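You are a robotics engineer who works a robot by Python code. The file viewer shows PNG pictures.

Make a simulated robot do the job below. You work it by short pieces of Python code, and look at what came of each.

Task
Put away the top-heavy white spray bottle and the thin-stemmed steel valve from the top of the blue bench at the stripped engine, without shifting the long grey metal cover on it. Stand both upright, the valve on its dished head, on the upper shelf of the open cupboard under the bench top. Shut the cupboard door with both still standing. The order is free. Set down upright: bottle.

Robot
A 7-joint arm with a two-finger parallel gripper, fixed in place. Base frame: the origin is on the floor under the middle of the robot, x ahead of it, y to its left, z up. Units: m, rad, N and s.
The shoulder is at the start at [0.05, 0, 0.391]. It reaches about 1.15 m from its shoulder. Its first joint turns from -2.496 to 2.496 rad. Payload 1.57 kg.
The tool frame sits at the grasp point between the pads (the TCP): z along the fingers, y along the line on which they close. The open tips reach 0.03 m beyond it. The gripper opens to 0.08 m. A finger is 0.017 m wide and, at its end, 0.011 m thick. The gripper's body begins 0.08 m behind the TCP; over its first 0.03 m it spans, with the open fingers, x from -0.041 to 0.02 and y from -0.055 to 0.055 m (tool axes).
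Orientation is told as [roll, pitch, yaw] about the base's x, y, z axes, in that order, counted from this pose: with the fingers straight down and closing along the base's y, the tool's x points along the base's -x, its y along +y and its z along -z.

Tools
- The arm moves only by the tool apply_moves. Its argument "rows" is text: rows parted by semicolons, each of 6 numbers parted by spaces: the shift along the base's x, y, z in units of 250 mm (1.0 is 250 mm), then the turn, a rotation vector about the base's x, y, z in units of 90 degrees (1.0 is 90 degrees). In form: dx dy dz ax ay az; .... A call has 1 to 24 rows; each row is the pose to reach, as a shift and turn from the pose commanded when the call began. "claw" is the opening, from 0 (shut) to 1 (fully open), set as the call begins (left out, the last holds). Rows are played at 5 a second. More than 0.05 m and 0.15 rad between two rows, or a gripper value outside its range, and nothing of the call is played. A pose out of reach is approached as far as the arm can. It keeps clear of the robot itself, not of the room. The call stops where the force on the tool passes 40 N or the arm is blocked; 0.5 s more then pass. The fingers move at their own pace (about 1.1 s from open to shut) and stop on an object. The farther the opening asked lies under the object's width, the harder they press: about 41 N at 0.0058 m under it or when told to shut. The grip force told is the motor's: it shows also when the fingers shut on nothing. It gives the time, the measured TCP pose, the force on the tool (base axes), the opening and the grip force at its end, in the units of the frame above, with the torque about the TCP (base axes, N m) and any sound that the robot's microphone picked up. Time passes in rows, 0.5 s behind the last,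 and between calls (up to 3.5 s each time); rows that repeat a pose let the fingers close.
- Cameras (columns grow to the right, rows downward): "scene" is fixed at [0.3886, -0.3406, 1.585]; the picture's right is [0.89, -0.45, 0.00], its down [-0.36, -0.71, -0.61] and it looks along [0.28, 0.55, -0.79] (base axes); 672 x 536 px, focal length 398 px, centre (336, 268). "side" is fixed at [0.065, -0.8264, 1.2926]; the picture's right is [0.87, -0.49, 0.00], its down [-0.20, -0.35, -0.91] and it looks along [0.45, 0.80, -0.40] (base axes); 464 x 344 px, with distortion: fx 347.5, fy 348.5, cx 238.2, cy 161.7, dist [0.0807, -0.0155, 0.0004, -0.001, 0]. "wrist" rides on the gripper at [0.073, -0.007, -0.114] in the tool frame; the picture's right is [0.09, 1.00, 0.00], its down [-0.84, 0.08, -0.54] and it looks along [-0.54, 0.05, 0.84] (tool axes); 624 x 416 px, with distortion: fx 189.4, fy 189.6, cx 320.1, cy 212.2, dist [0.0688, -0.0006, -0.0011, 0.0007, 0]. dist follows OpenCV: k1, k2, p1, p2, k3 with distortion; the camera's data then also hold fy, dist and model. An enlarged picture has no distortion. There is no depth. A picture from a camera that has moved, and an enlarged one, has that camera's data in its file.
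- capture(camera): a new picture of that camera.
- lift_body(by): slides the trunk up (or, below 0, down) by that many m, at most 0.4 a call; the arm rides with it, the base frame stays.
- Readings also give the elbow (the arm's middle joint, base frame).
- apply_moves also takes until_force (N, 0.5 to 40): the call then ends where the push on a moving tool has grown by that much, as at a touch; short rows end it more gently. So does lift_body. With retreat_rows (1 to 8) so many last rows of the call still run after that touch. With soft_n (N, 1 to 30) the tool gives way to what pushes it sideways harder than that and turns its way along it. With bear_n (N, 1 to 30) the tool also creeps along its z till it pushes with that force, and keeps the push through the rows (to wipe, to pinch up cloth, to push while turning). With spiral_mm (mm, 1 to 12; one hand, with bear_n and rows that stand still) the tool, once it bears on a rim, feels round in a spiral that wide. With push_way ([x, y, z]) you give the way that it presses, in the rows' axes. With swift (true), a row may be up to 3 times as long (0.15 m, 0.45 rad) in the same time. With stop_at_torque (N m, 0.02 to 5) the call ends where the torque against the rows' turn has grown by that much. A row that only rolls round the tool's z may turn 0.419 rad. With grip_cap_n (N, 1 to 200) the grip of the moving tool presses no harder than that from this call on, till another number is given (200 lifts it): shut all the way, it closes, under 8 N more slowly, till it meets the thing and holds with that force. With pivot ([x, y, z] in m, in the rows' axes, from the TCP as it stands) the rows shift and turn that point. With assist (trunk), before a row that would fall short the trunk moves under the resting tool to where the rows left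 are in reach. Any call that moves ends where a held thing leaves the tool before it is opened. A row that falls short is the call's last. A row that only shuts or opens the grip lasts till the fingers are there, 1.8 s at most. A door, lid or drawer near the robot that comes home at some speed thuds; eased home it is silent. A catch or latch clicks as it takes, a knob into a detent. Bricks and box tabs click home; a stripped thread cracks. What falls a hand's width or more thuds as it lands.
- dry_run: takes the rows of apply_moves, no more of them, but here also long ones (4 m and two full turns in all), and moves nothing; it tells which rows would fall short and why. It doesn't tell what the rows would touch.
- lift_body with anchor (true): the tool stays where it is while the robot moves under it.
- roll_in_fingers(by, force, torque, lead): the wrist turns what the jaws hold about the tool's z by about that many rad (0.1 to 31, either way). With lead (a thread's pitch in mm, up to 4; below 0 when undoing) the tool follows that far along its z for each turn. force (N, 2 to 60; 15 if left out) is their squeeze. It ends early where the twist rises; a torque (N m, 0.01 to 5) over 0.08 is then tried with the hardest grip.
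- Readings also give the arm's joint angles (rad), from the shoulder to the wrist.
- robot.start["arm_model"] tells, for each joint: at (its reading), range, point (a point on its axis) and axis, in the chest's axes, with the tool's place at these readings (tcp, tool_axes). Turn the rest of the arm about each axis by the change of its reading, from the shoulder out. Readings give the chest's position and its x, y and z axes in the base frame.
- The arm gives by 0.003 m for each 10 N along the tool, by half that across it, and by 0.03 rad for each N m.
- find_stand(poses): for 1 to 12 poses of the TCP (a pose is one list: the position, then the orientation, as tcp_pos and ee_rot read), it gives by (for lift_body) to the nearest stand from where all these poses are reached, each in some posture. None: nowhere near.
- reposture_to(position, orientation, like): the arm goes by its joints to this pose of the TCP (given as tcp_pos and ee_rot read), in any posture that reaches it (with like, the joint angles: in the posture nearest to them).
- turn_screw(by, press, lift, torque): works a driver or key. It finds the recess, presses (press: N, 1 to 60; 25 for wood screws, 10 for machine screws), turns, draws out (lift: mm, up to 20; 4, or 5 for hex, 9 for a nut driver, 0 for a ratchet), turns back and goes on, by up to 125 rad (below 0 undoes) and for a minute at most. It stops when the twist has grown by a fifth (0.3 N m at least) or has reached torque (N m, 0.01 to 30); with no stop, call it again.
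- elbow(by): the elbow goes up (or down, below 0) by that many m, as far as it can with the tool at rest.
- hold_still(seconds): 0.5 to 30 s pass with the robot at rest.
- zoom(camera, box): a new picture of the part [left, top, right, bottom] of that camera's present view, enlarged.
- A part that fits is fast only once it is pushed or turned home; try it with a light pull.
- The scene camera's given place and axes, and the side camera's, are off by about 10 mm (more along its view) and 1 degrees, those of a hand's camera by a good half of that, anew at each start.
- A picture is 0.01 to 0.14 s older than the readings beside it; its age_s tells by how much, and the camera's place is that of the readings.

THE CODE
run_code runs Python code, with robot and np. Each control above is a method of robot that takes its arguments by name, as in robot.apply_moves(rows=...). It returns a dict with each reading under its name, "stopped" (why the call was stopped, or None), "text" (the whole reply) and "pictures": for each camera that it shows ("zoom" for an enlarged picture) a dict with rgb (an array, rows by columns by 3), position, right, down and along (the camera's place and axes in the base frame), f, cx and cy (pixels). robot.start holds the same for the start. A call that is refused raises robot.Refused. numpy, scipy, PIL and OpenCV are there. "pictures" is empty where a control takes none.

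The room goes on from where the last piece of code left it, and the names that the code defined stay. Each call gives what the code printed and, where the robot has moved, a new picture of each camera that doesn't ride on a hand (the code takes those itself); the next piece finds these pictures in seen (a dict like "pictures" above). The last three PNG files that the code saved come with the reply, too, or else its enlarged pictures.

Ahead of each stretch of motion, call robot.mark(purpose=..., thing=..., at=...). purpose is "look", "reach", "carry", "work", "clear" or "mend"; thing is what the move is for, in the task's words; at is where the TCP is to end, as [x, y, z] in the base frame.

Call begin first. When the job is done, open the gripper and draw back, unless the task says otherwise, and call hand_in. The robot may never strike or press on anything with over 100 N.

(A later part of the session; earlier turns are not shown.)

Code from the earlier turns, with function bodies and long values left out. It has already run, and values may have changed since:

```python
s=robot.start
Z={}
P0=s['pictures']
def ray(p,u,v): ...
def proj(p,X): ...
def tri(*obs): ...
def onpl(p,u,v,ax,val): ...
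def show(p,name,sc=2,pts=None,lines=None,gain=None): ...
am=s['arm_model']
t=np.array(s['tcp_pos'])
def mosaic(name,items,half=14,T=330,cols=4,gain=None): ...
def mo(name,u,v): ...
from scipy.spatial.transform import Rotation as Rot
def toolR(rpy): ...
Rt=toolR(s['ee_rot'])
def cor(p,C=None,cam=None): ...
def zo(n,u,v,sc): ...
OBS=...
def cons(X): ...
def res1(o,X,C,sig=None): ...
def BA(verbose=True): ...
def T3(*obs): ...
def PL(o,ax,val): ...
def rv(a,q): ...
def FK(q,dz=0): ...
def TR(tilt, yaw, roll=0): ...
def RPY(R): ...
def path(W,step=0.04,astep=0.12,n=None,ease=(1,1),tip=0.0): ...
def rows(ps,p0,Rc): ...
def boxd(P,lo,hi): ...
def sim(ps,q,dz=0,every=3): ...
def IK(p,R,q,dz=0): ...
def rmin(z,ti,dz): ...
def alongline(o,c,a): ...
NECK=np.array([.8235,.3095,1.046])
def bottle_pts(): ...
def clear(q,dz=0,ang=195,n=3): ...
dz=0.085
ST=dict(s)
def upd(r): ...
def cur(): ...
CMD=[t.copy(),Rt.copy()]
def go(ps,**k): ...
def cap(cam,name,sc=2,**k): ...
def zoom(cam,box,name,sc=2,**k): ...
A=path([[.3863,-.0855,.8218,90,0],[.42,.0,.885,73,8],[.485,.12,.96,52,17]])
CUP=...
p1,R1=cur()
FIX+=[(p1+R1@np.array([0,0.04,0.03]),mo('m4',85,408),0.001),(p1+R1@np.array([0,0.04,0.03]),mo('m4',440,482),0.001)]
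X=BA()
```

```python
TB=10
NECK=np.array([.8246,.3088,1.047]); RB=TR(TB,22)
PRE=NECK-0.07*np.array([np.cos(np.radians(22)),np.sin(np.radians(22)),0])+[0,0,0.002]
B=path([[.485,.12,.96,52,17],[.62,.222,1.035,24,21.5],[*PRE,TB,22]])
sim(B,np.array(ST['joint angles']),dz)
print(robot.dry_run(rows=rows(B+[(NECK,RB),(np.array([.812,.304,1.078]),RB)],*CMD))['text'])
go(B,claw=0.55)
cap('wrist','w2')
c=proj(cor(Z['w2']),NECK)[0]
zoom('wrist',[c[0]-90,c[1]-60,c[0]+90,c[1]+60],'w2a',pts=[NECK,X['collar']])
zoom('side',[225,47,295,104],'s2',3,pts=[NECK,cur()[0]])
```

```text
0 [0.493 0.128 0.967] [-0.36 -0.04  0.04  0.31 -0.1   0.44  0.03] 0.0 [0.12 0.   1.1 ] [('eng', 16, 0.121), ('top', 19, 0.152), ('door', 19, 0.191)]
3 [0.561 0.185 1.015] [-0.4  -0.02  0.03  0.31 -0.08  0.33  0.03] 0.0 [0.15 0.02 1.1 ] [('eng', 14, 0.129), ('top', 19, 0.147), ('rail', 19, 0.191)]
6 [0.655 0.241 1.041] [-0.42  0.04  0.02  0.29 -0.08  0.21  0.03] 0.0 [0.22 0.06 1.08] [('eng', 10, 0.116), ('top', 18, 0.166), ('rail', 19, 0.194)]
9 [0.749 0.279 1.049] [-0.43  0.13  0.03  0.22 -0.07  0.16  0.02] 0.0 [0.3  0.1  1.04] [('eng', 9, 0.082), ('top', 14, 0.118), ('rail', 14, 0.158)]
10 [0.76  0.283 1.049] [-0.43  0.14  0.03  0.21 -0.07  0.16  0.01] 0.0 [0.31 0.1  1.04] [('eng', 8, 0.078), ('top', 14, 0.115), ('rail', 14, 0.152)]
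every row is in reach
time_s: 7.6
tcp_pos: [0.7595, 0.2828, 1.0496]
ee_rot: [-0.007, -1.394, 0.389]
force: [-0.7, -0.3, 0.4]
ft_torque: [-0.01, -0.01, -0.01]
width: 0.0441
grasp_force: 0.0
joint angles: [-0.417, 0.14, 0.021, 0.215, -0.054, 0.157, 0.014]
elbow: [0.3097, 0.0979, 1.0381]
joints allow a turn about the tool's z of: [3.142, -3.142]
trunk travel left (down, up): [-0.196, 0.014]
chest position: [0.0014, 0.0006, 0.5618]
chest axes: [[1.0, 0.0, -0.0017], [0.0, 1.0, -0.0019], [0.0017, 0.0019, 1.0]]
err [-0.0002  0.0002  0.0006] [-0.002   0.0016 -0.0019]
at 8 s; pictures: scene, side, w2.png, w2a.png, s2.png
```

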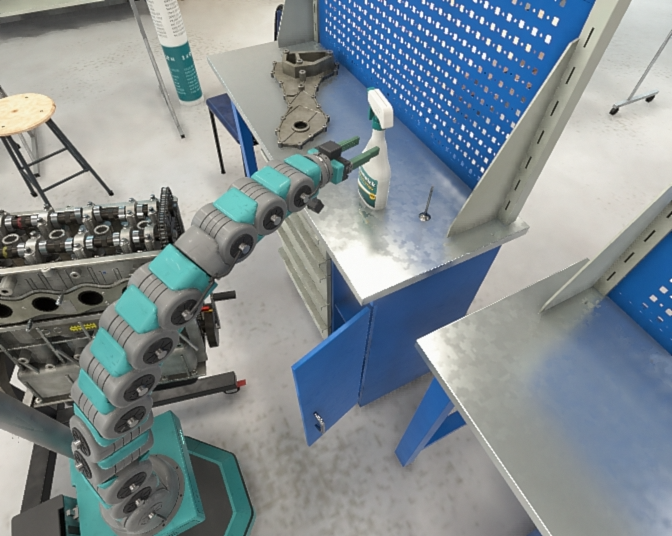

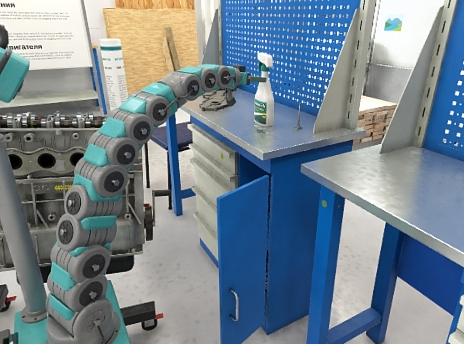

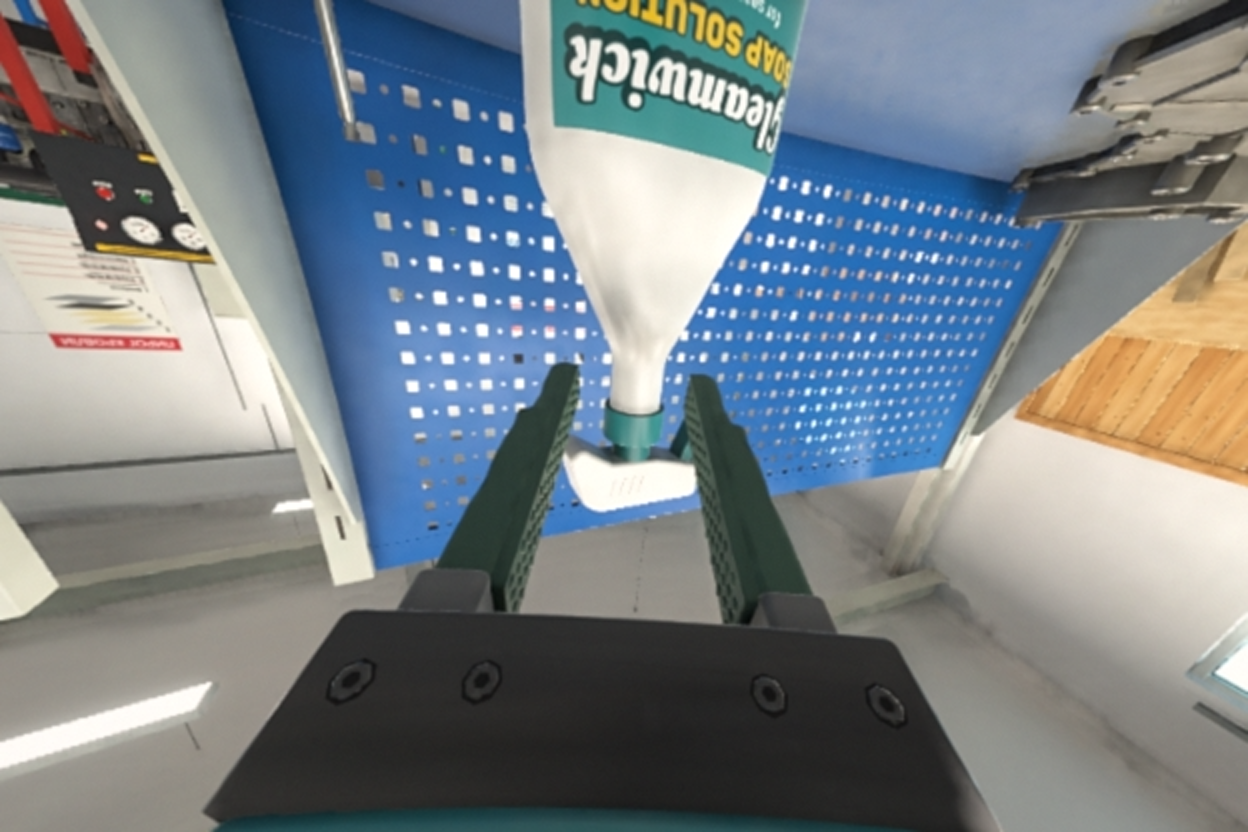

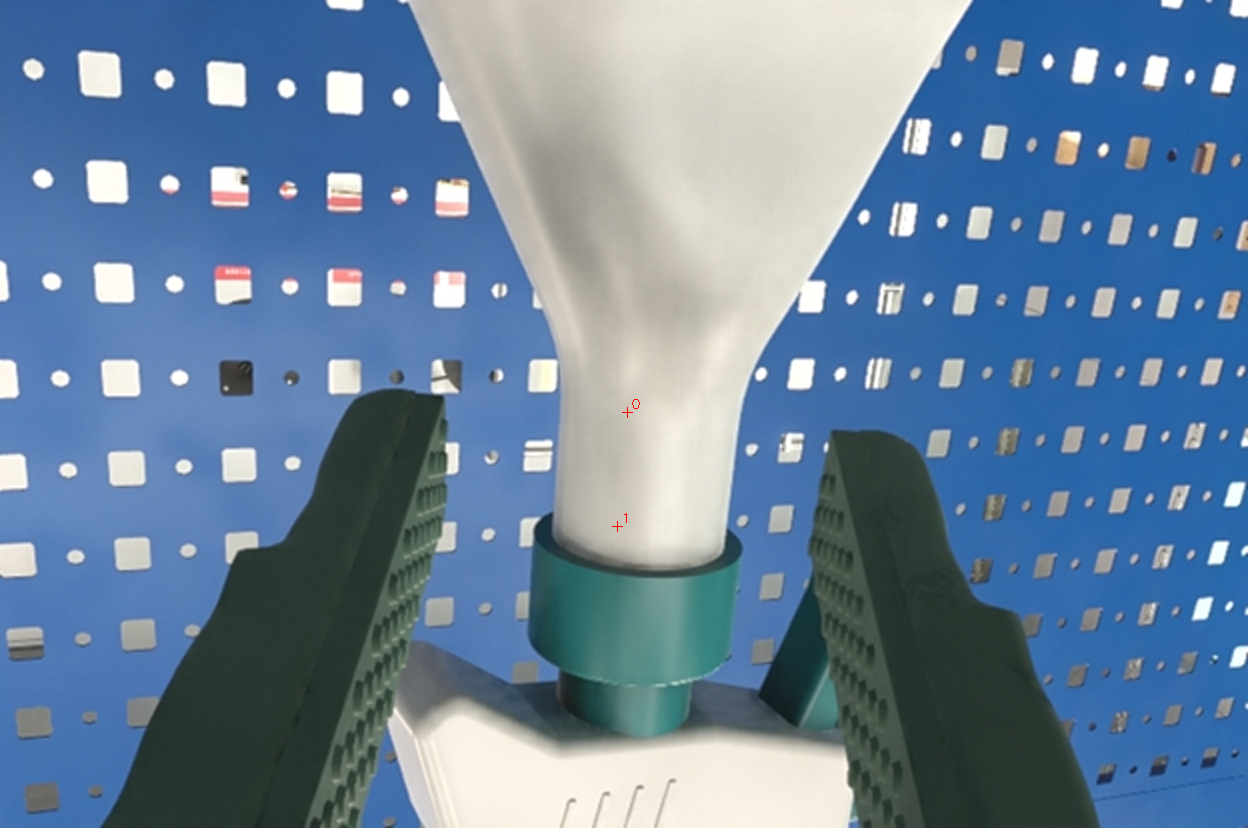

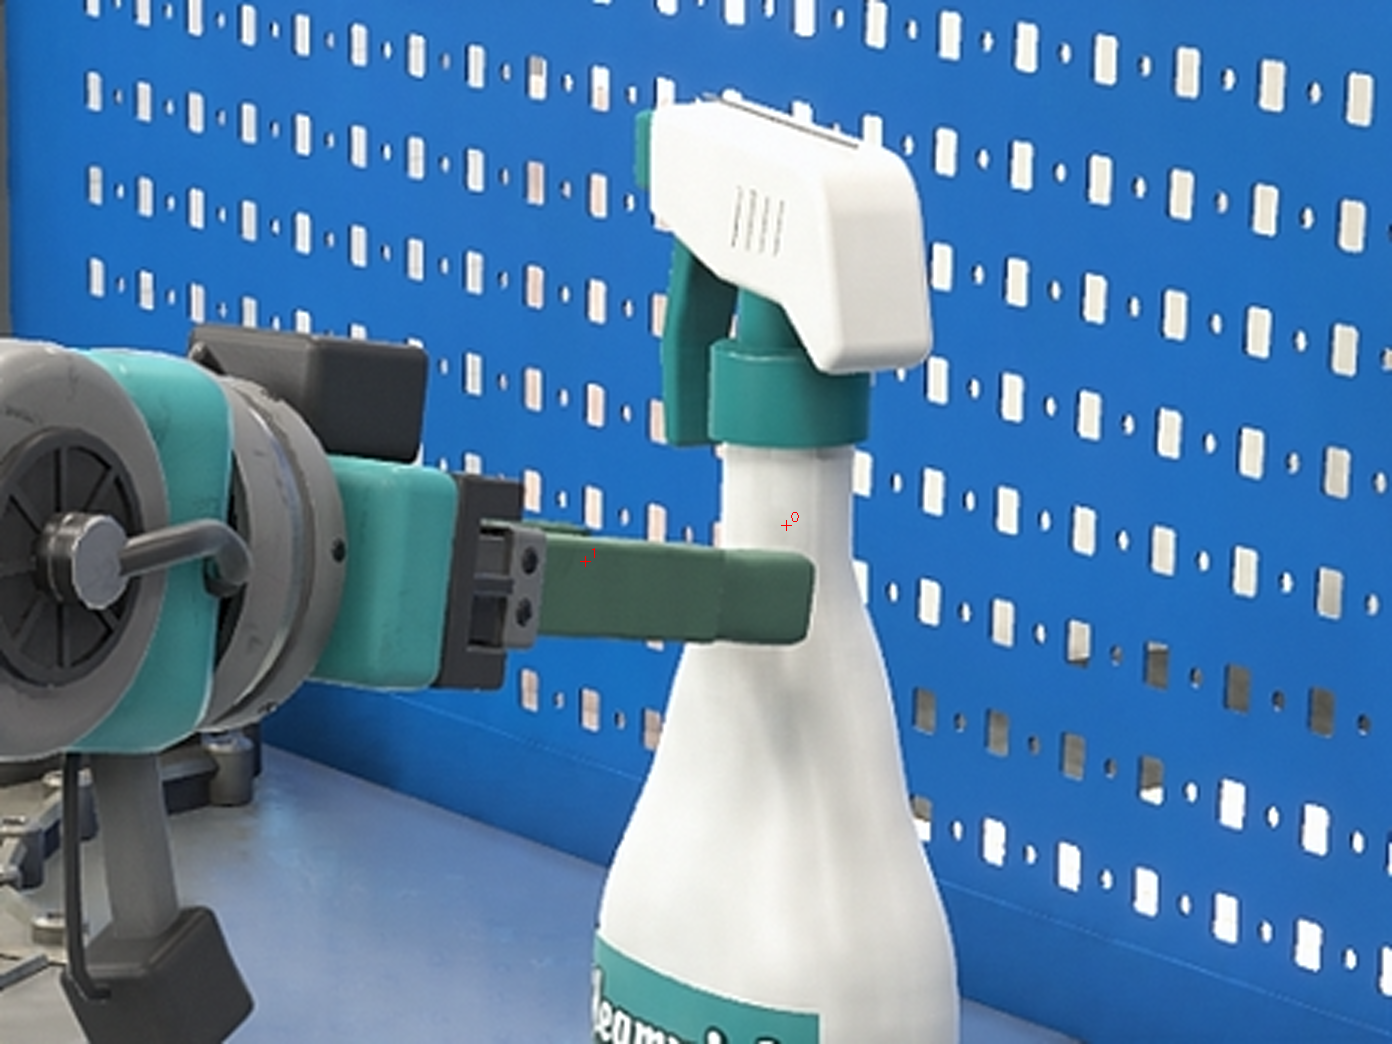

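```python
p2,R2=cur()
OBS['collar'].append(zo('w2a',639,539,2));OBS['lab1'].append(zo('w2',553,126,2));OBS['vtop'].append(zo('w2',352,138,2))
FIX+=[(p2+R2@np.array([0.0085,-0.02205,0.03]),zo('w2a',444,394,2),0.0006),(p2+R2@np.array([0.0085,0.02205,0.03]),zo('w2a',831,430,2),0.0006)]
OBS.pop('trig')
X=BA()
for k in ['wf','w1','w2','w2a']:
    p_,R_=dict(wf=(t,Rt),w1=(p1,R1)).get(k,(p2,R2))
    print(k,(R_.T@(Z[k]['position']-p_)).round(4),(R_.T@Z[k]['along']).round(4))
print('collar in tool',R2.T@(X['collar']-p2))
```

```text
cost 23.398235691787825
scene [-0.0027  0.0012  0.0162 -0.009   0.0047 -0.0049]
side [0.0008 0.0111 0.0125 0.0099 0.0005 0.0028]
wrist [ 0.0015 -0.0042  0.0023 -0.0157  0.0015 -0.0009]
c_top [0.6513 0.0505 0.8586] sd [0.001  0.0007 0.0009] [0.1, 0.2, 0.6]
c_bot [0.6515 0.0502 0.8322] sd [0.001  0.0007 0.0009] [0.3, 0.0, 0.1]
f_top [0.6546 1.2581 0.8588] sd [0.0027 0.0069 0.0013] [0.0, 0.5]
b_top [1.1187 0.0496 0.8592] sd [0.0023 0.0013 0.0012] [0.3, 0.6]
b2_top [ 0.7012 -0.081   0.8578] sd [0.0011 0.0009 0.001 ] [0.4, 0.3, 0.2]
floor_c [ 0.7135  0.0742 -0.0003] sd [0.0019 0.0018 0.0018] [0.1, 0.3, 0.3]
h_top [0.5071 0.0216 0.3891] sd [0.0012 0.0012 0.0023] [0.2, 0.1, 0.3]
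h_bot [0.5071 0.0216 0.2703] sd [0.0013 0.0013 0.0027] [0.4, 0.1, 0.3]
leg2_a [ 0.7487 -0.1811  0.    ] sd [0.0021 0.0018 0.0019] [0.3, 0.3]
leg2_b [ 0.7481 -0.1226 -0.0001] sd [0.0021 0.0018 0.0019] [0.4, 0.3]
legf_a [0.7006 1.1543 0.0004] sd [0.0028 0.0041 0.0019] [0.2, 0.1, 1.5, 1.0]
legf_b [0.7441 1.1555 0.0003] sd [0.0029 0.0041 0.0019] [0.1, 0.4, 1.4, 0.9]
door_ht [0.6906 0.0698 0.7588] sd [0.0013 0.0009 0.0012] [0.2, 0.4, 0.4]
rail [0.6962 0.0699 0.766 ] sd [0.0013 0.0009 0.0012] [0.4, 0.5, 0.4]
shelf [0.7158 0.3035 0.4342] sd [0.0023 0.002  0.0029] [0.6, 0.3, 0.5]
vtop [0.909  0.1936 0.9607] sd [0.0016 0.0008 0.0008] [0.6, 0.3, 1.6, 1.1]
vbase [0.9076 0.1923 0.8605] sd [0.0019 0.0013 0.0012] [0.3, 0.3, 0.3]
lab1 [0.8051 0.2648 0.9595] sd [0.0016 0.0009 0.0007] [0.3, 0.4, 1.7, 1.1]
lab2 [0.8045 0.2638 0.8723] sd [0.0018 0.0014 0.0012] [0.5, 0.4, 0.4]
collar [0.8247 0.3118 1.0676] sd [0.0015 0.001  0.0007] [0.3, 0.4, 1.3, 0.9]
[1.2, 1.6, 1.2, 1.3, 0.7, 0.7, 0.9, 0.8, 1.2, 0.8, 1.4]
wf [ 0.0729 -0.0057 -0.1162] [-0.5395  0.051   0.8405]
w1 [ 0.0719 -0.0073 -0.1147] [-0.5409  0.0495  0.8398]
w2 [ 0.0729 -0.0051 -0.1147] [-0.5397  0.0506  0.8403]
w2a [ 0.0729 -0.0051 -0.1147] [-0.5397  0.0506  0.8403]
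collar in tool [-0.03021484  0.00261091  0.0670145 ]
at 8 s; pictures: none, as the robot has not moved
```

```python
G=np.array([.8255,.3118,1.0485])
robot.mark(purpose='reach',thing='white spray bottle',at=G.tolist())
lat=RB[:,1]*((G-PRE)@RB[:,1])
go([(PRE+(G-PRE-lat)*f+lat*min(1,2.5*f),RB) for f in [.15,.4,.65,.85,.96,1]])
go([(G,RB)],claw=0)
cap('wrist','w3')
zoom('wrist',[c[0]-90,c[1]-30,c[0]+90,c[1]+90],'w3a')
zoom('side',[215,45,325,135],'s3',3)
```

```text
time_s: 9.3
tcp_pos: [0.8261, 0.3119, 1.0492]
ee_rot: [-0.007, -1.395, 0.388]
force: [-0.5, -0.8, 1.5]
ft_torque: [0.01, 0.01, 0.01]
width: 0.0441
grasp_force: 0.1
joint angles: [-0.428, 0.251, 0.024, 0.063, -0.03, 0.246, -0.01]
elbow: [0.3888, 0.1373, 0.9919]
joints allow a turn about the tool's z of: [3.142, -3.142]
trunk travel left (down, up): [-0.196, 0.014]
chest position: [0.0018, 0.0007, 0.5618]
chest axes: [[1.0, 0.0, -0.0023], [0.0, 1.0, -0.0022], [0.0023, 0.0022, 1.0]]
err [0.0006 0.0001 0.0007] [-0.0016  0.0007 -0.0029]
time_s: 10.9
tcp_pos: [0.8265, 0.3105, 1.0494]
ee_rot: [0.013, -1.396, 0.368]
force: [-0.5, 2.3, -0.5]
mean force: [-0.39, 1.05, -0.1]
ft_torque: [0.12, 0.03, -0.03]
width: 0.0301
grasp_force: 40.4
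joint angles: [-0.428, 0.25, 0.026, 0.065, -0.026, 0.244, -0.012]
elbow: [0.3883, 0.1358, 0.9869]
joints allow a turn about the tool's z of: [3.142, -3.142]
trunk travel left (down, up): [-0.196, 0.014]
chest position: [0.0019, 0.0009, 0.5617]
chest axes: [[1.0, 0.0, -0.0025], [-0.0001, 1.0, -0.0025], [0.0025, 0.0025, 1.0]]
err [ 0.001  -0.0013  0.0009] [ 0.002   0.0011 -0.0032]
at 11 s; pictures: scene, side, w3.png, w3a.png, s3.png
```

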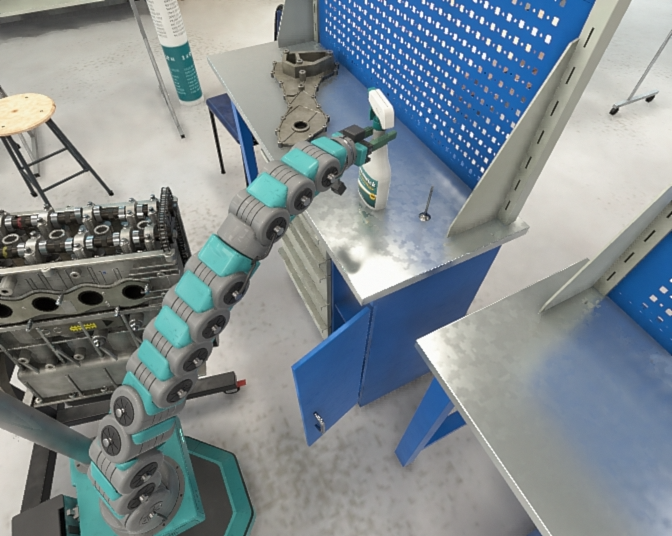

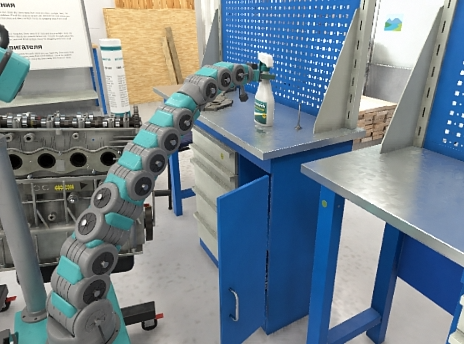

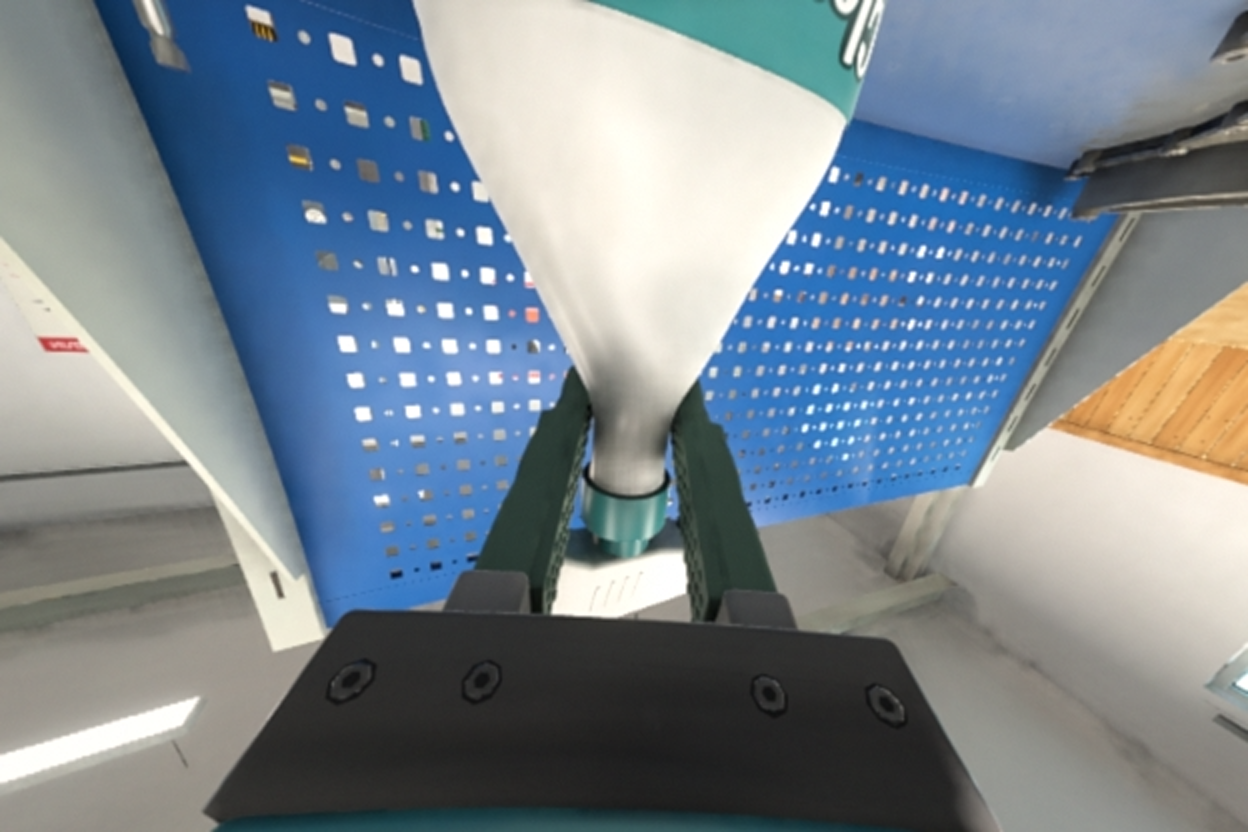

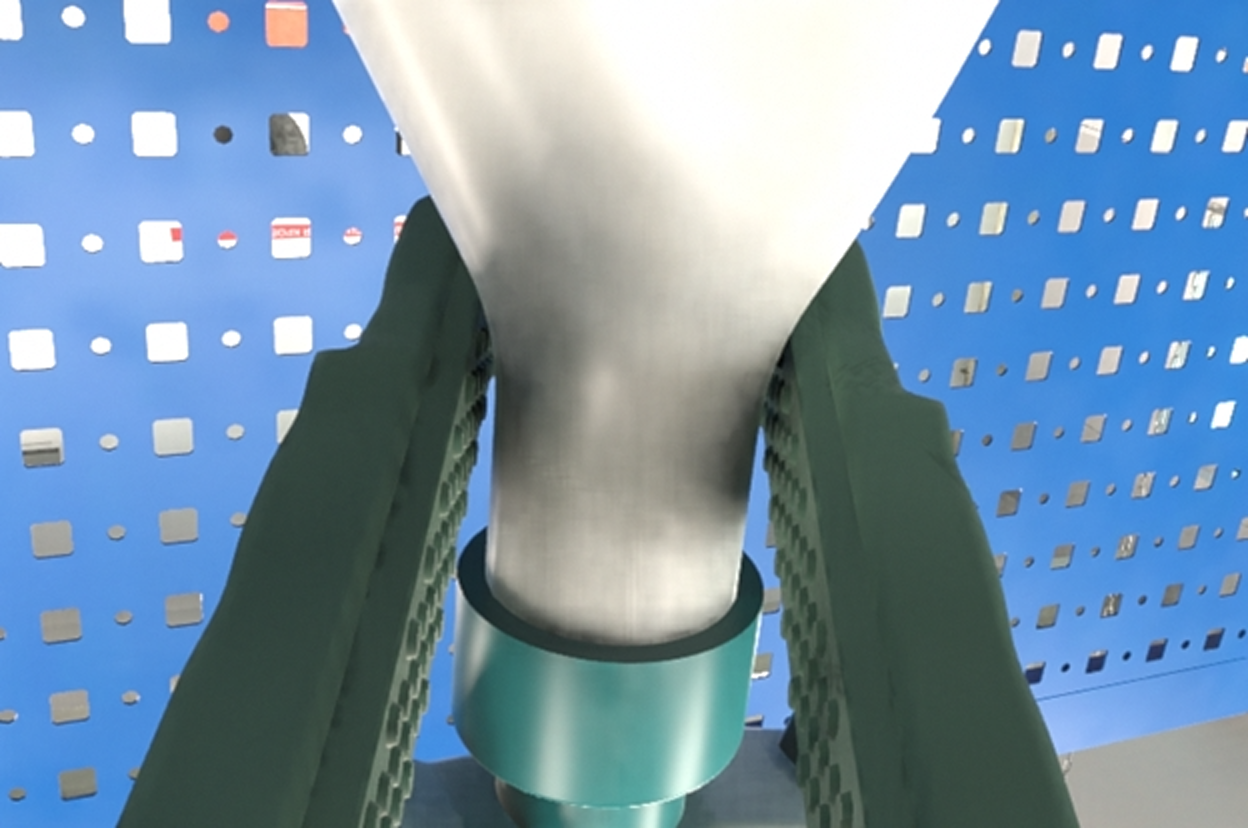

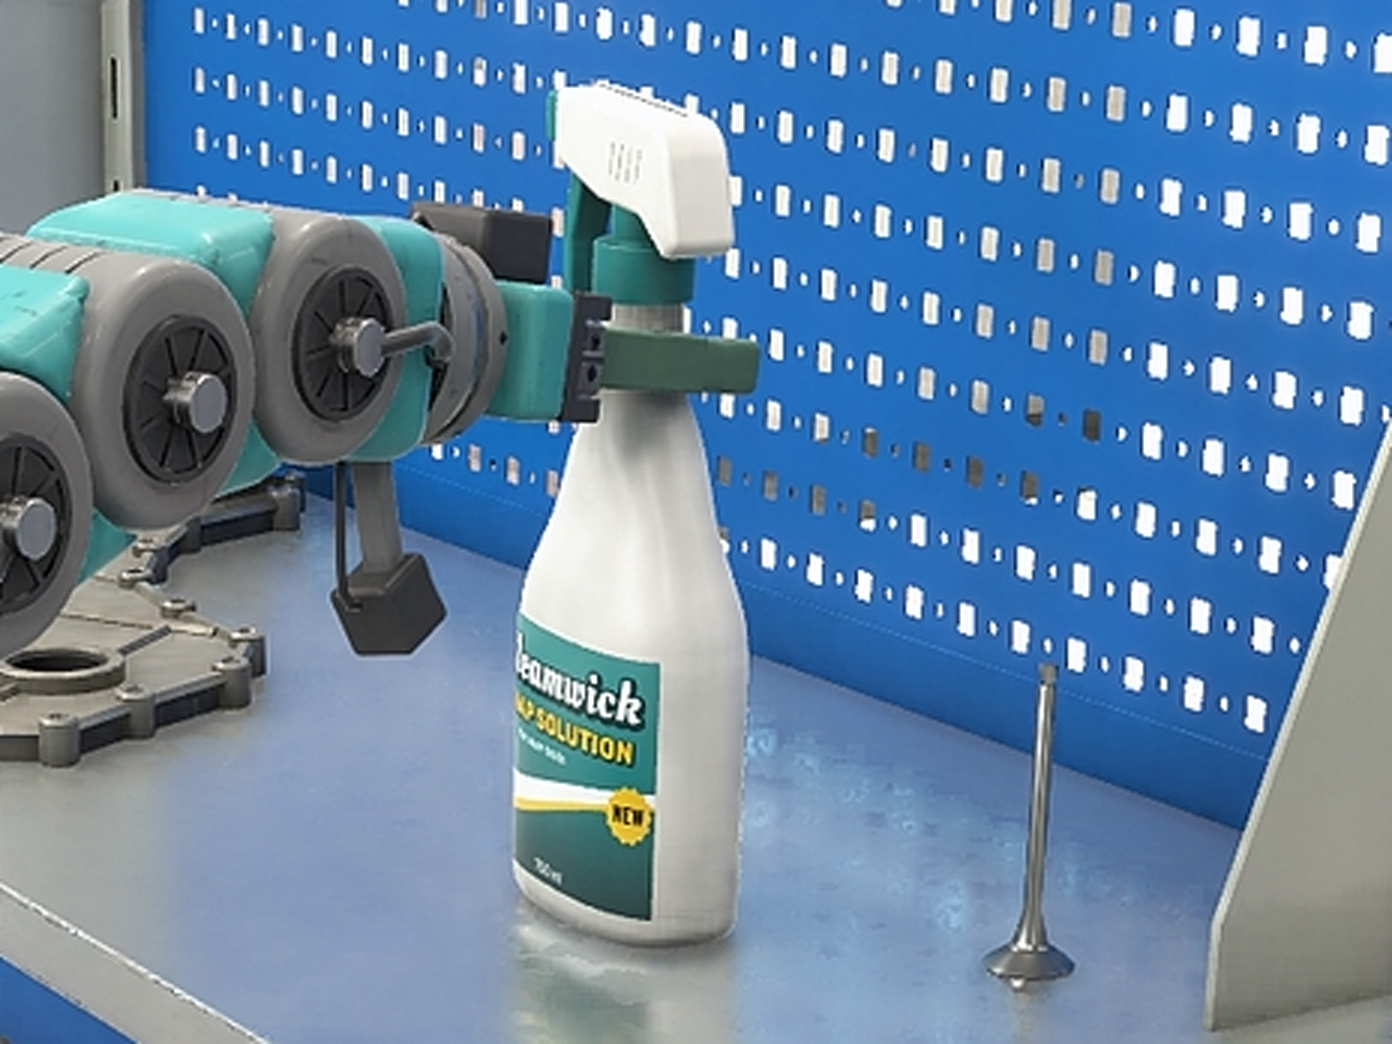

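```python
NECK=np.array([.8247,.3105,1.049])
HELD=(bottle_pts()+[0,0,.001]-NECK)@RB; HW=0.02
PB=np.array([.84,.212,.624])
robot.mark(purpose='carry',thing='white spray bottle',at=PB.tolist())
C1=path([[*G,TB,22],[.819,.309,1.070,TB,22],[.79,.298,1.088,TB,22],[.71,.272,1.092,TB,22.5]],step=0.025)
sim(C1,np.array(ST['joint angles']),dz,every=1)
d=robot.dry_run(rows=rows(C1,*CMD));print(d['text'])
assert 'every row' in d['text']
go(C1)
p,R=cur()
cap('wrist','w4')
zoom('side',[185,30,305,130],'s4',3,pts=(p+HELD@R.T)[[0,4,8,10,12,112,114,117]])
zoom('scene',[270,70,430,230],'c4',2,pts=(p+HELD@R.T)[[0,4,8,10,12,112,114,117]])
```

```text
0 [0.824 0.311 1.057] [-0.43  0.26  0.02  0.04 -0.02  0.26 -0.02] 0.0 [0.4  0.14 0.99] [('top', 30, 0.009), ('lw', 28, 0.036), ('eng', 7, 0.053)]
1 [0.818 0.309 1.072] [-0.43  0.27  0.02  0.01 -0.02  0.29 -0.02] 0.0001 [0.4  0.14 0.98] [('top', 30, 0.024), ('lw', 28, 0.051), ('eng', 7, 0.052)]
2 [0.8   0.302 1.085] [-0.43  0.24  0.02  0.04 -0.03  0.28 -0.01] 0.0 [0.38 0.13 1.  ] [('top', 22, 0.037), ('eng', 8, 0.051), ('lw', 28, 0.064)]
3 [0.778 0.294 1.089] [-0.42  0.2   0.02  0.1  -0.03  0.25 -0.  ] 0.0001 [0.35 0.12 1.03] [('top', 22, 0.041), ('eng', 8, 0.057), ('lw', 21, 0.068)]
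4 [0.755 0.286 1.091] [-0.42  0.16  0.02  0.15 -0.04  0.22  0.  ] 0.0 [0.32 0.11 1.04] [('top', 22, 0.043), ('lw', 21, 0.07), ('eng', 8, 0.071)]
5 [0.733 0.279 1.092] [-0.42  0.13  0.02  0.19 -0.04  0.2   0.01] 0.0 [0.29 0.1  1.05] [('top', 22, 0.044), ('lw', 22, 0.071), ('rail', 27, 0.071)]
6 [0.717 0.274 1.092] [-0.42  0.11  0.01  0.21 -0.04  0.19  0.01] 0.0 [0.27 0.09 1.06] [('top', 22, 0.044), ('lw', 22, 0.071), ('rail', 25, 0.071)]
7 [0.71  0.272 1.092] [-0.42  0.1   0.01  0.22 -0.04  0.19  0.01] 0.0 [0.27 0.09 1.06] [('top', 22, 0.044), ('lw', 22, 0.071), ('rail', 25, 0.071)]
every row is in reach
time_s: 13.0
tcp_pos: [0.7102, 0.2723, 1.0932]
ee_rot: [-0.008, -1.392, 0.398]
force: [0.3, 1.1, -7.6]
ft_torque: [0.04, -0.02, 0.0]
width: 0.0301
grasp_force: 40.7
joint angles: [-0.412, 0.105, 0.012, 0.216, -0.035, 0.19, 0.01]
elbow: [0.2637, 0.084, 1.066]
joints allow a turn about the tool's z of: [3.142, -3.142]
trunk travel left (down, up): [-0.196, 0.014]
chest position: [0.0018, 0.0007, 0.5617]
chest axes: [[1.0, 0.0, -0.0023], [0.0, 1.0, -0.0022], [0.0023, 0.0022, 1.0]]
err [0.0002 0.0003 0.0012] [-0.0029  0.0034 -0.0026]
at 13 s; pictures: scene, side, w4.png, s4.png, c4.png
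```

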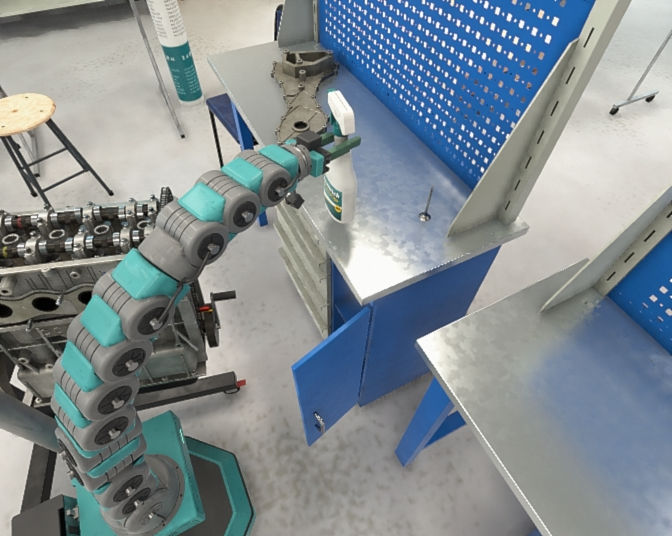

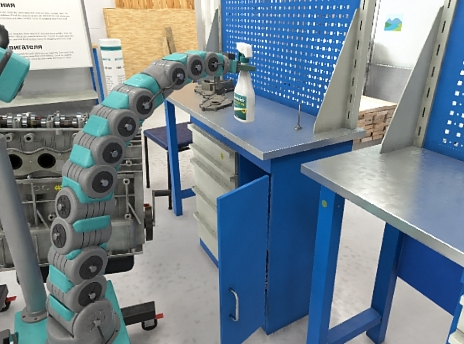

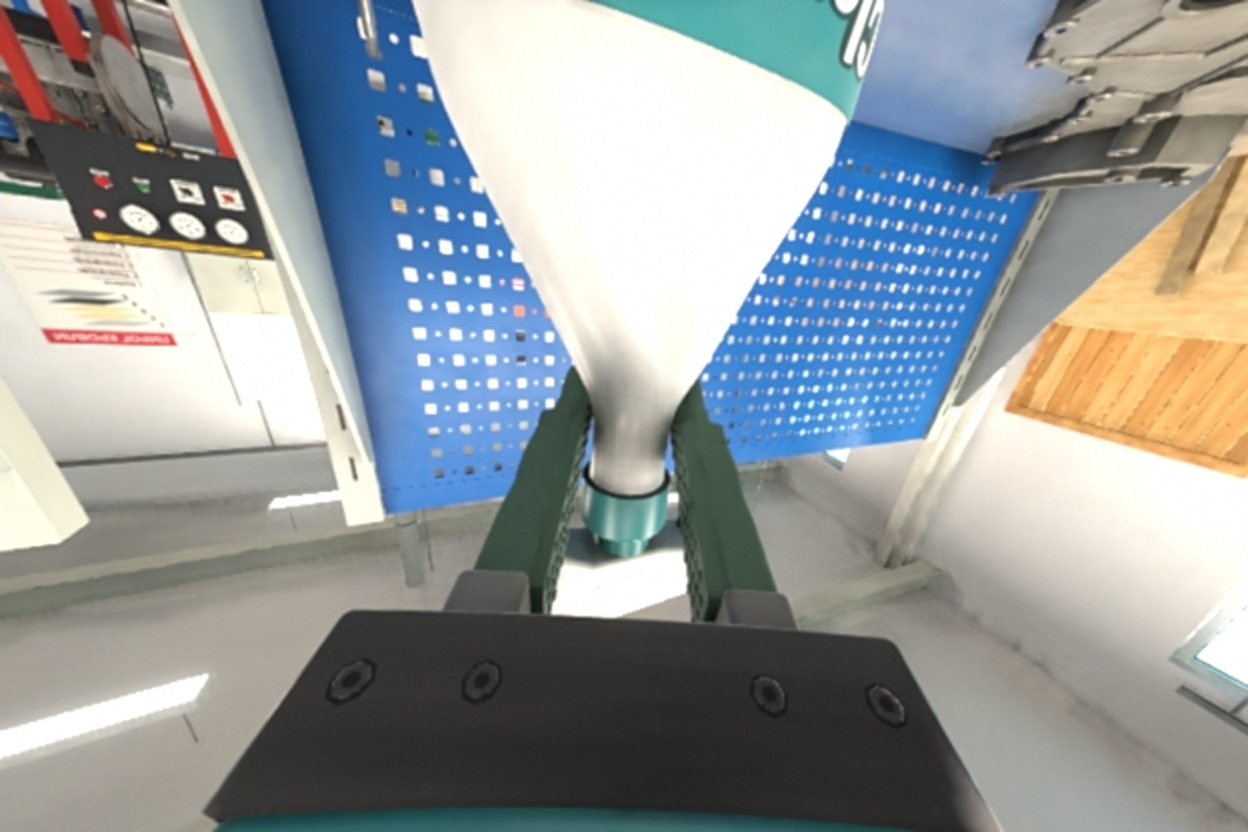

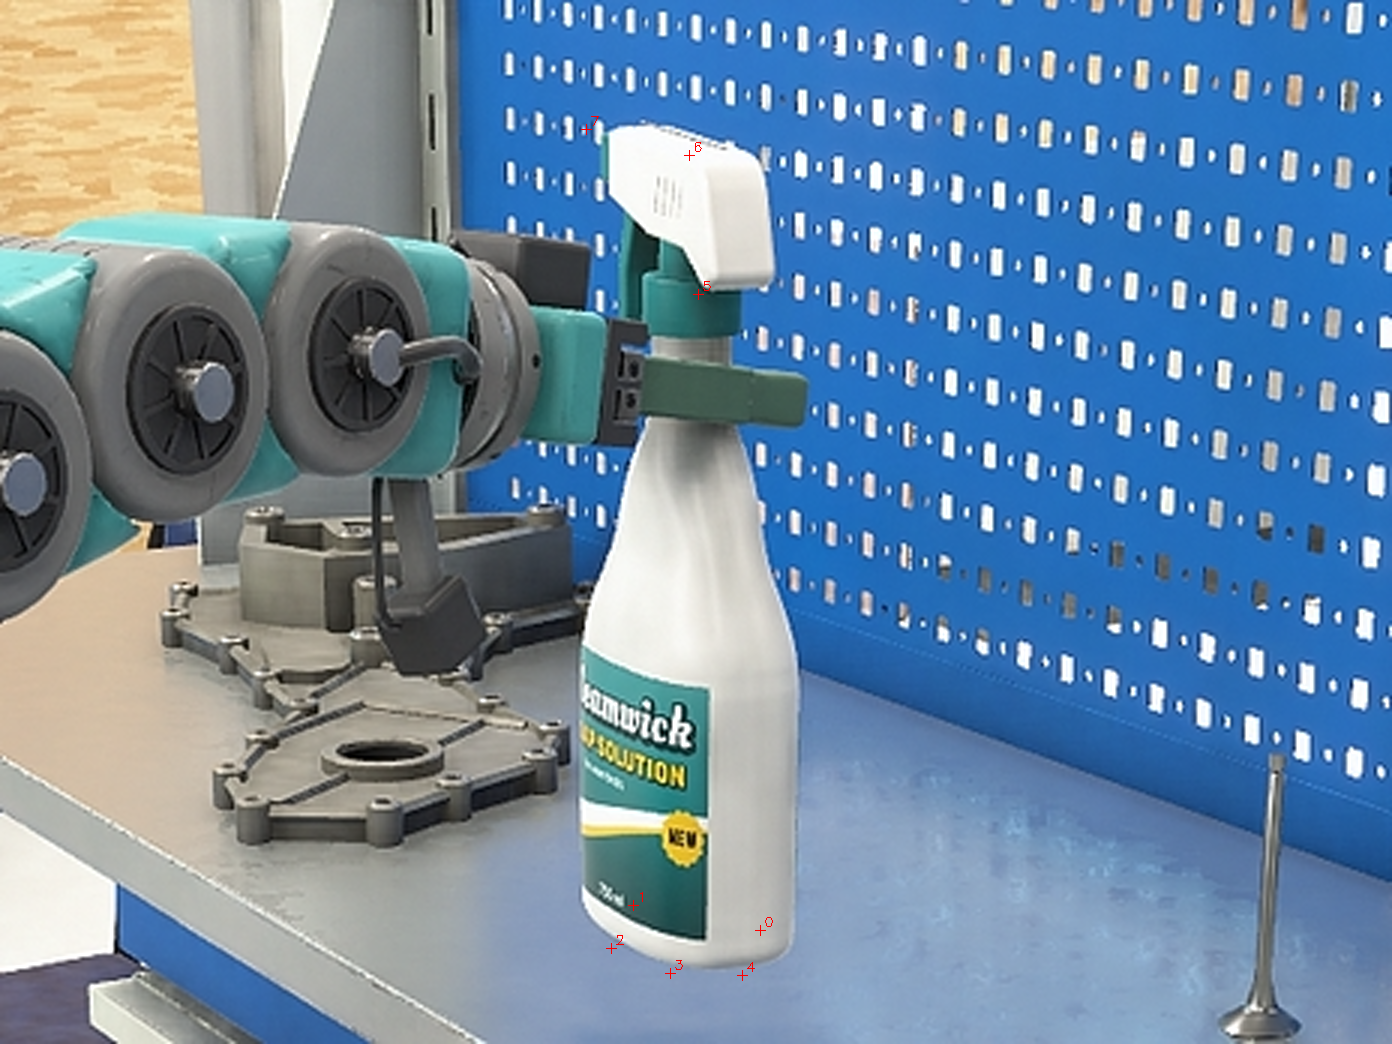

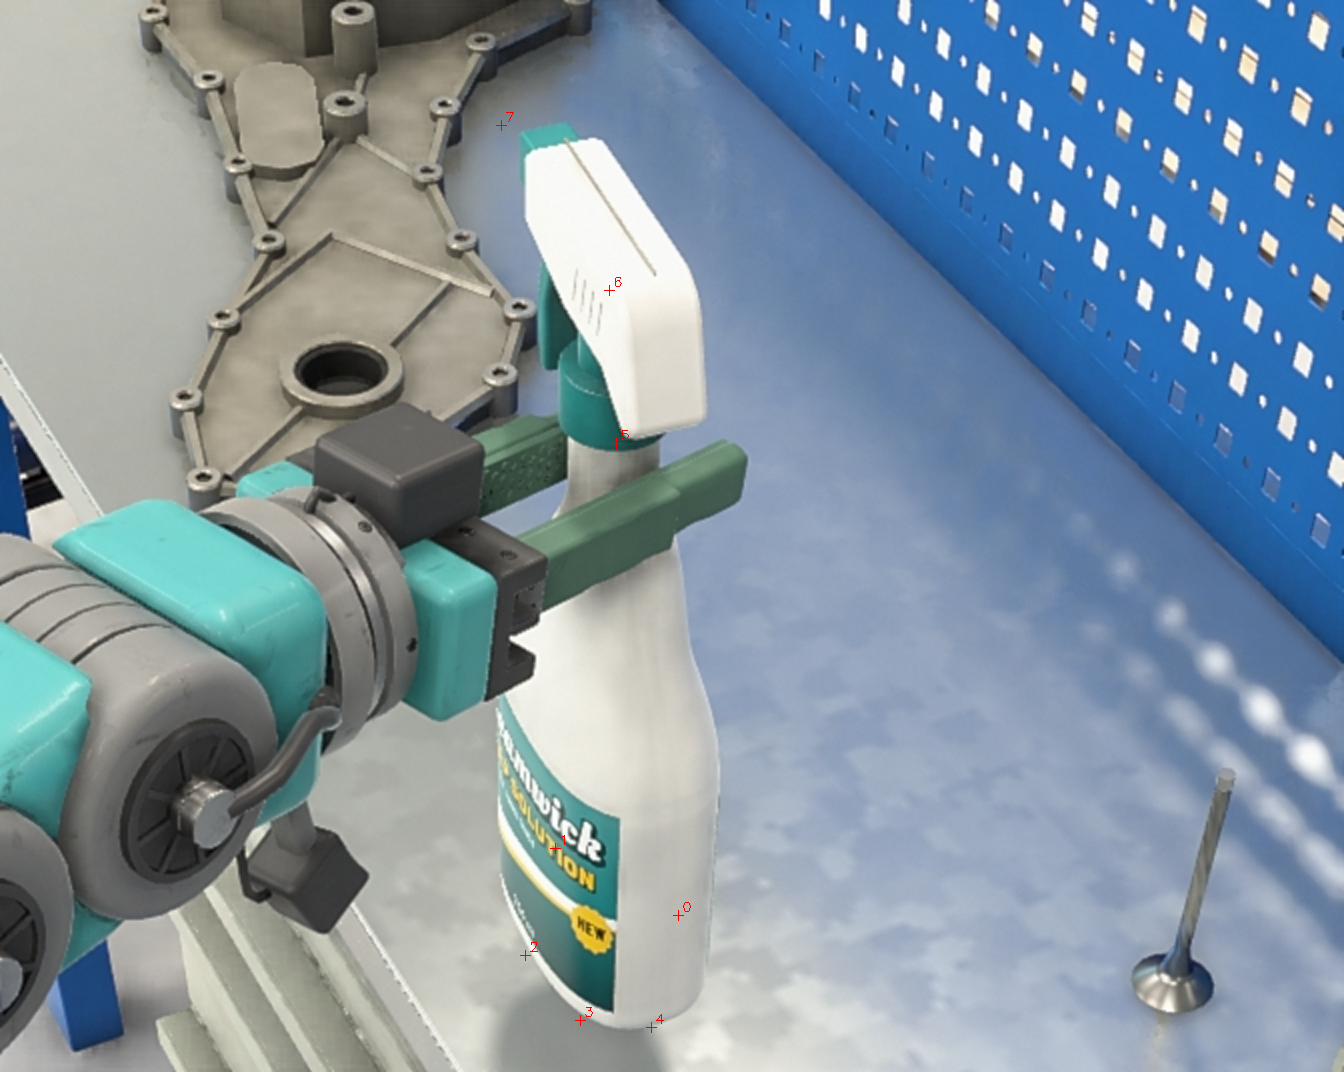

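```python
WC=[[.71,.272,1.092,TB,22.5],[.625,.245,1.088,TB,23],[.577,.23,1.04,TB,23.5],[.572,.228,.90,TB,23.5],[.598,.236,.765,TB,23],[.635,.228,.685,TB,19],[.685,.213,.654,TB,14],[.76,.208,.652,TB,10],[.845,.208,.648,TB,8]]
C2=path(WC,step=0.04);print(len(C2))
q=sim(C2,np.array(ST['joint angles']),dz,every=1)
print(robot.dry_run(rows=rows(C2,*CMD))['text'])
q,e=IK(np.array([.845,.208,.62]),TR(TB,8),q,dz);print(q,clear(q,dz,n=6))
```

```text
21
0 [0.697 0.268 1.092] [-0.41  0.09  0.01  0.24 -0.03  0.18  0.01] 0.0 [0.25 0.08 1.07] [('top', 22, 0.044), ('lw', 22, 0.071), ('rail', 24, 0.071)]
1 [0.671 0.259 1.091] [-0.41  0.06  0.01  0.27 -0.03  0.16  0.02] 0.0 [0.23 0.07 1.08] [('top', 22, 0.043), ('rail', 22, 0.07), ('lw', 22, 0.072)]
2 [0.633 0.247 1.089] [-0.41  0.02  0.01  0.31 -0.03  0.15  0.02] 0.0 [0.19 0.06 1.08] [('top', 22, 0.041), ('rail', 21, 0.076), ('lw', 22, 0.086)]
3 [0.599 0.237 1.074] [-0.41 -0.02  0.    0.36 -0.03  0.12  0.02] 0.0 [0.15 0.04 1.08] [('top', 21, 0.035), ('rail', 21, 0.086), ('lw', 22, 0.104)]
4 [0.577 0.23  1.042] [-0.42 -0.05  0.    0.41 -0.03  0.08  0.02] 0.0 [0.13 0.03 1.08] [('top', 21, 0.045), ('eng', 12, 0.078), ('rail', 21, 0.092)]
5 [0.574 0.229 1.003] [-0.41 -0.06  0.    0.46 -0.03  0.04  0.03] 0.0 [0.13 0.03 1.07] [('top', 37, 0.045), ('eng', 12, 0.059), ('rail', 37, 0.09)]
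6 [0.573 0.228 0.964] [-0.41 -0.07 -0.    0.49 -0.02 -0.01  0.03] 0.0 [0.13 0.04 1.06] [('top', 69, 0.047), ('eng', 12, 0.052), ('draw', 22, 0.091)]
7 [0.572 0.228 0.924] [-0.41 -0.07 -0.    0.53 -0.02 -0.06  0.03] 0.0 [0.13 0.04 1.04] [('top', 85, 0.048), ('eng', 12, 0.052), ('draw', 38, 0.089)]
8 [0.573 0.228 0.885] [-0.41 -0.06 -0.01  0.56 -0.02 -0.1   0.03] 0.0 [0.14 0.04 1.03] [('top', 19, 0.046), ('eng', 12, 0.052), ('draw', 54, 0.088)]
9 [0.578 0.231 0.846] [-0.41 -0.05 -0.01  0.59 -0.01 -0.15  0.03] 0.0 [0.16 0.05 1.02] [('top', 19, 0.036), ('eng', 12, 0.052), ('rail', 19, 0.081)]
10 [0.586 0.234 0.807] [-0.41 -0.03 -0.02  0.6  -0.   -0.2   0.04] 0.0 [0.18 0.07 1.  ] [('top', 19, 0.036), ('eng', 12, 0.054), ('rail', 19, 0.072)]
11 [0.597 0.236 0.769] [-0.41 -0.   -0.02  0.62  0.   -0.24  0.04] 0.0 [0.21 0.08 0.98] [('top', 146, 0.036), ('eng', 11, 0.055), ('rail', 19, 0.061)]
12 [0.609 0.234 0.732] [-0.41  0.03 -0.02  0.63  0.02 -0.28  0.04] 0.0 [0.24 0.09 0.96] [('top', 146, 0.029), ('draw', 147, 0.054), ('eng', 11, 0.054)]
13 [0.626 0.23  0.697] [-0.41  0.06 -0.03  0.63  0.07 -0.32  0.03] 0.0 [0.26 0.1  0.94] [('draw', 147, 0.039), ('rail', 146, 0.048), ('eng', 11, 0.054)]
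14 [0.653 0.222 0.669] [-0.4   0.09 -0.04  0.62  0.13 -0.34  0.02] 0.0 [0.29 0.12 0.92] [('rail', 146, 0.025), ('lw', 146, 0.039), ('draw', 138, 0.041)]
15 [0.687 0.213 0.654] [-0.38  0.13 -0.04  0.59  0.18 -0.33  0.01] 0.0 [0.32 0.12 0.9 ] [('rail', 145, 0.031), ('lw', 138, 0.034), ('draw', 138, 0.046)]
16 [0.727 0.209 0.653] [-0.35  0.15 -0.05  0.55  0.22 -0.31 -0.01] 0.0 [0.35 0.13 0.89] [('lw', 138, 0.032), ('rail', 135, 0.032), ('eng', 8, 0.044)]
17 [0.766 0.208 0.652] [-0.32  0.18 -0.06  0.51  0.26 -0.28 -0.04] 0.0 [0.37 0.13 0.88] [('lw', 138, 0.033), ('eng', 8, 0.048), ('rail', 134, 0.049)]
18 [0.806 0.208 0.65 ] [-0.29  0.21 -0.06  0.47  0.29 -0.25 -0.07] 0.0 [0.4  0.14 0.87] [('lw', 138, 0.033), ('rail', 15, 0.047), ('rw', 17, 0.049)]
19 [0.833 0.208 0.649] [-0.27  0.23 -0.07  0.44  0.3  -0.23 -0.09] 0.0 [0.42 0.14 0.86] [('lw', 138, 0.033), ('rail', 12, 0.048), ('rw', 17, 0.049)]
20 [0.845 0.208 0.648] [-0.26  0.24 -0.07  0.42  0.31 -0.22 -0.1 ] 0.0 [0.42 0.14 0.86] [('lw', 138, 0.033), ('rail', 12, 0.041), ('door', 12, 0.048)]
every row is in reach
[-0.26555339  0.25599254 -0.06550473  0.42717731  0.2953558  -0.2447443  -0.08941958] [('lw', 137, 0.033), ('door', 12, 0.048), ('rw', 17, 0.049), ('draw', 137, 0.051), ('eng', 7, 0.063), ('rail', 12, 0.064)]
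at 13 s; pictures: scene, side
```

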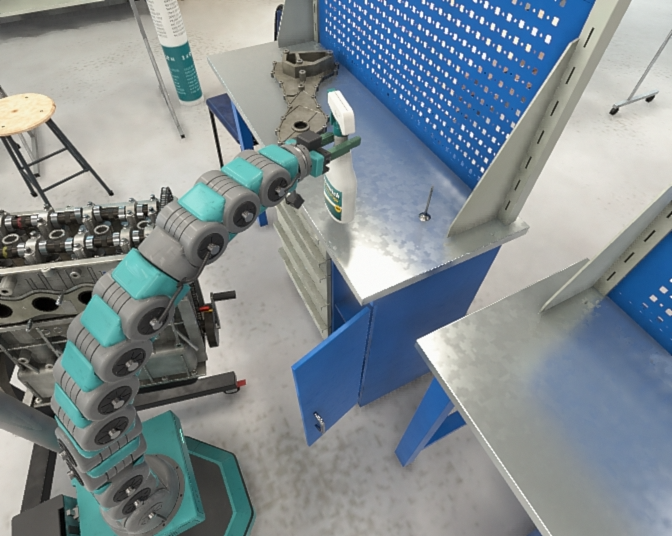

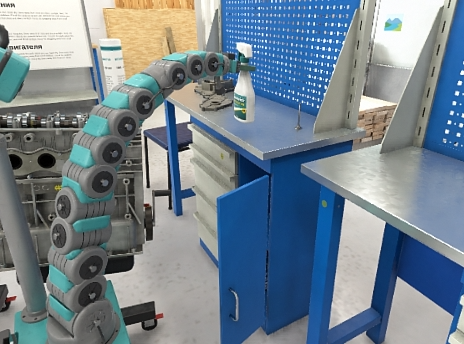

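```python
C2=path(WC[:6]+[[.668,.217,.659,TB,15.5]],step=0.033);print(len(C2))
d=robot.dry_run(rows=rows(C2,*CMD));assert 'every row' in d['text'],d
go(C2)
print(clear(np.array(ST['joint angles']),dz,n=6))
cap('wrist','w5',gain=0.7)
zoom('scene',[200,210,420,400],'c5',2)
```

```text
20
time_s: 18.0
tcp_pos: [0.6679, 0.2154, 0.6606]
ee_rot: [-0.007, -1.392, 0.275]
force: [-0.3, -0.3, -8.3]
ft_torque: [-0.04, 0.0, 0.02]
width: 0.03
grasp_force: 40.6
joint angles: [-0.384, 0.108, -0.079, 0.607, 0.161, -0.332, 0.091]
elbow: [0.2998, 0.132, 0.9114]
joints allow a turn about the tool's z of: [4.014, -4.014]
trunk travel left (down, up): [-0.196, 0.014]
chest position: [0.0017, 0.0007, 0.5618]
chest axes: [[1.0, 0.0, -0.0022], [0.0, 1.0, -0.0022], [0.0022, 0.0022, 1.0]]
err [-0.0001 -0.0016  0.0016] [-0.0023  0.0038 -0.0024]
[('rail', 146, 0.02), ('lw', 147, 0.033), ('draw', 138, 0.042), ('eng', 8, 0.043), ('door', 17, 0.073), ('top', 146, 0.087)]
at 18 s; pictures: scene, side, w5.png, c5.png
```

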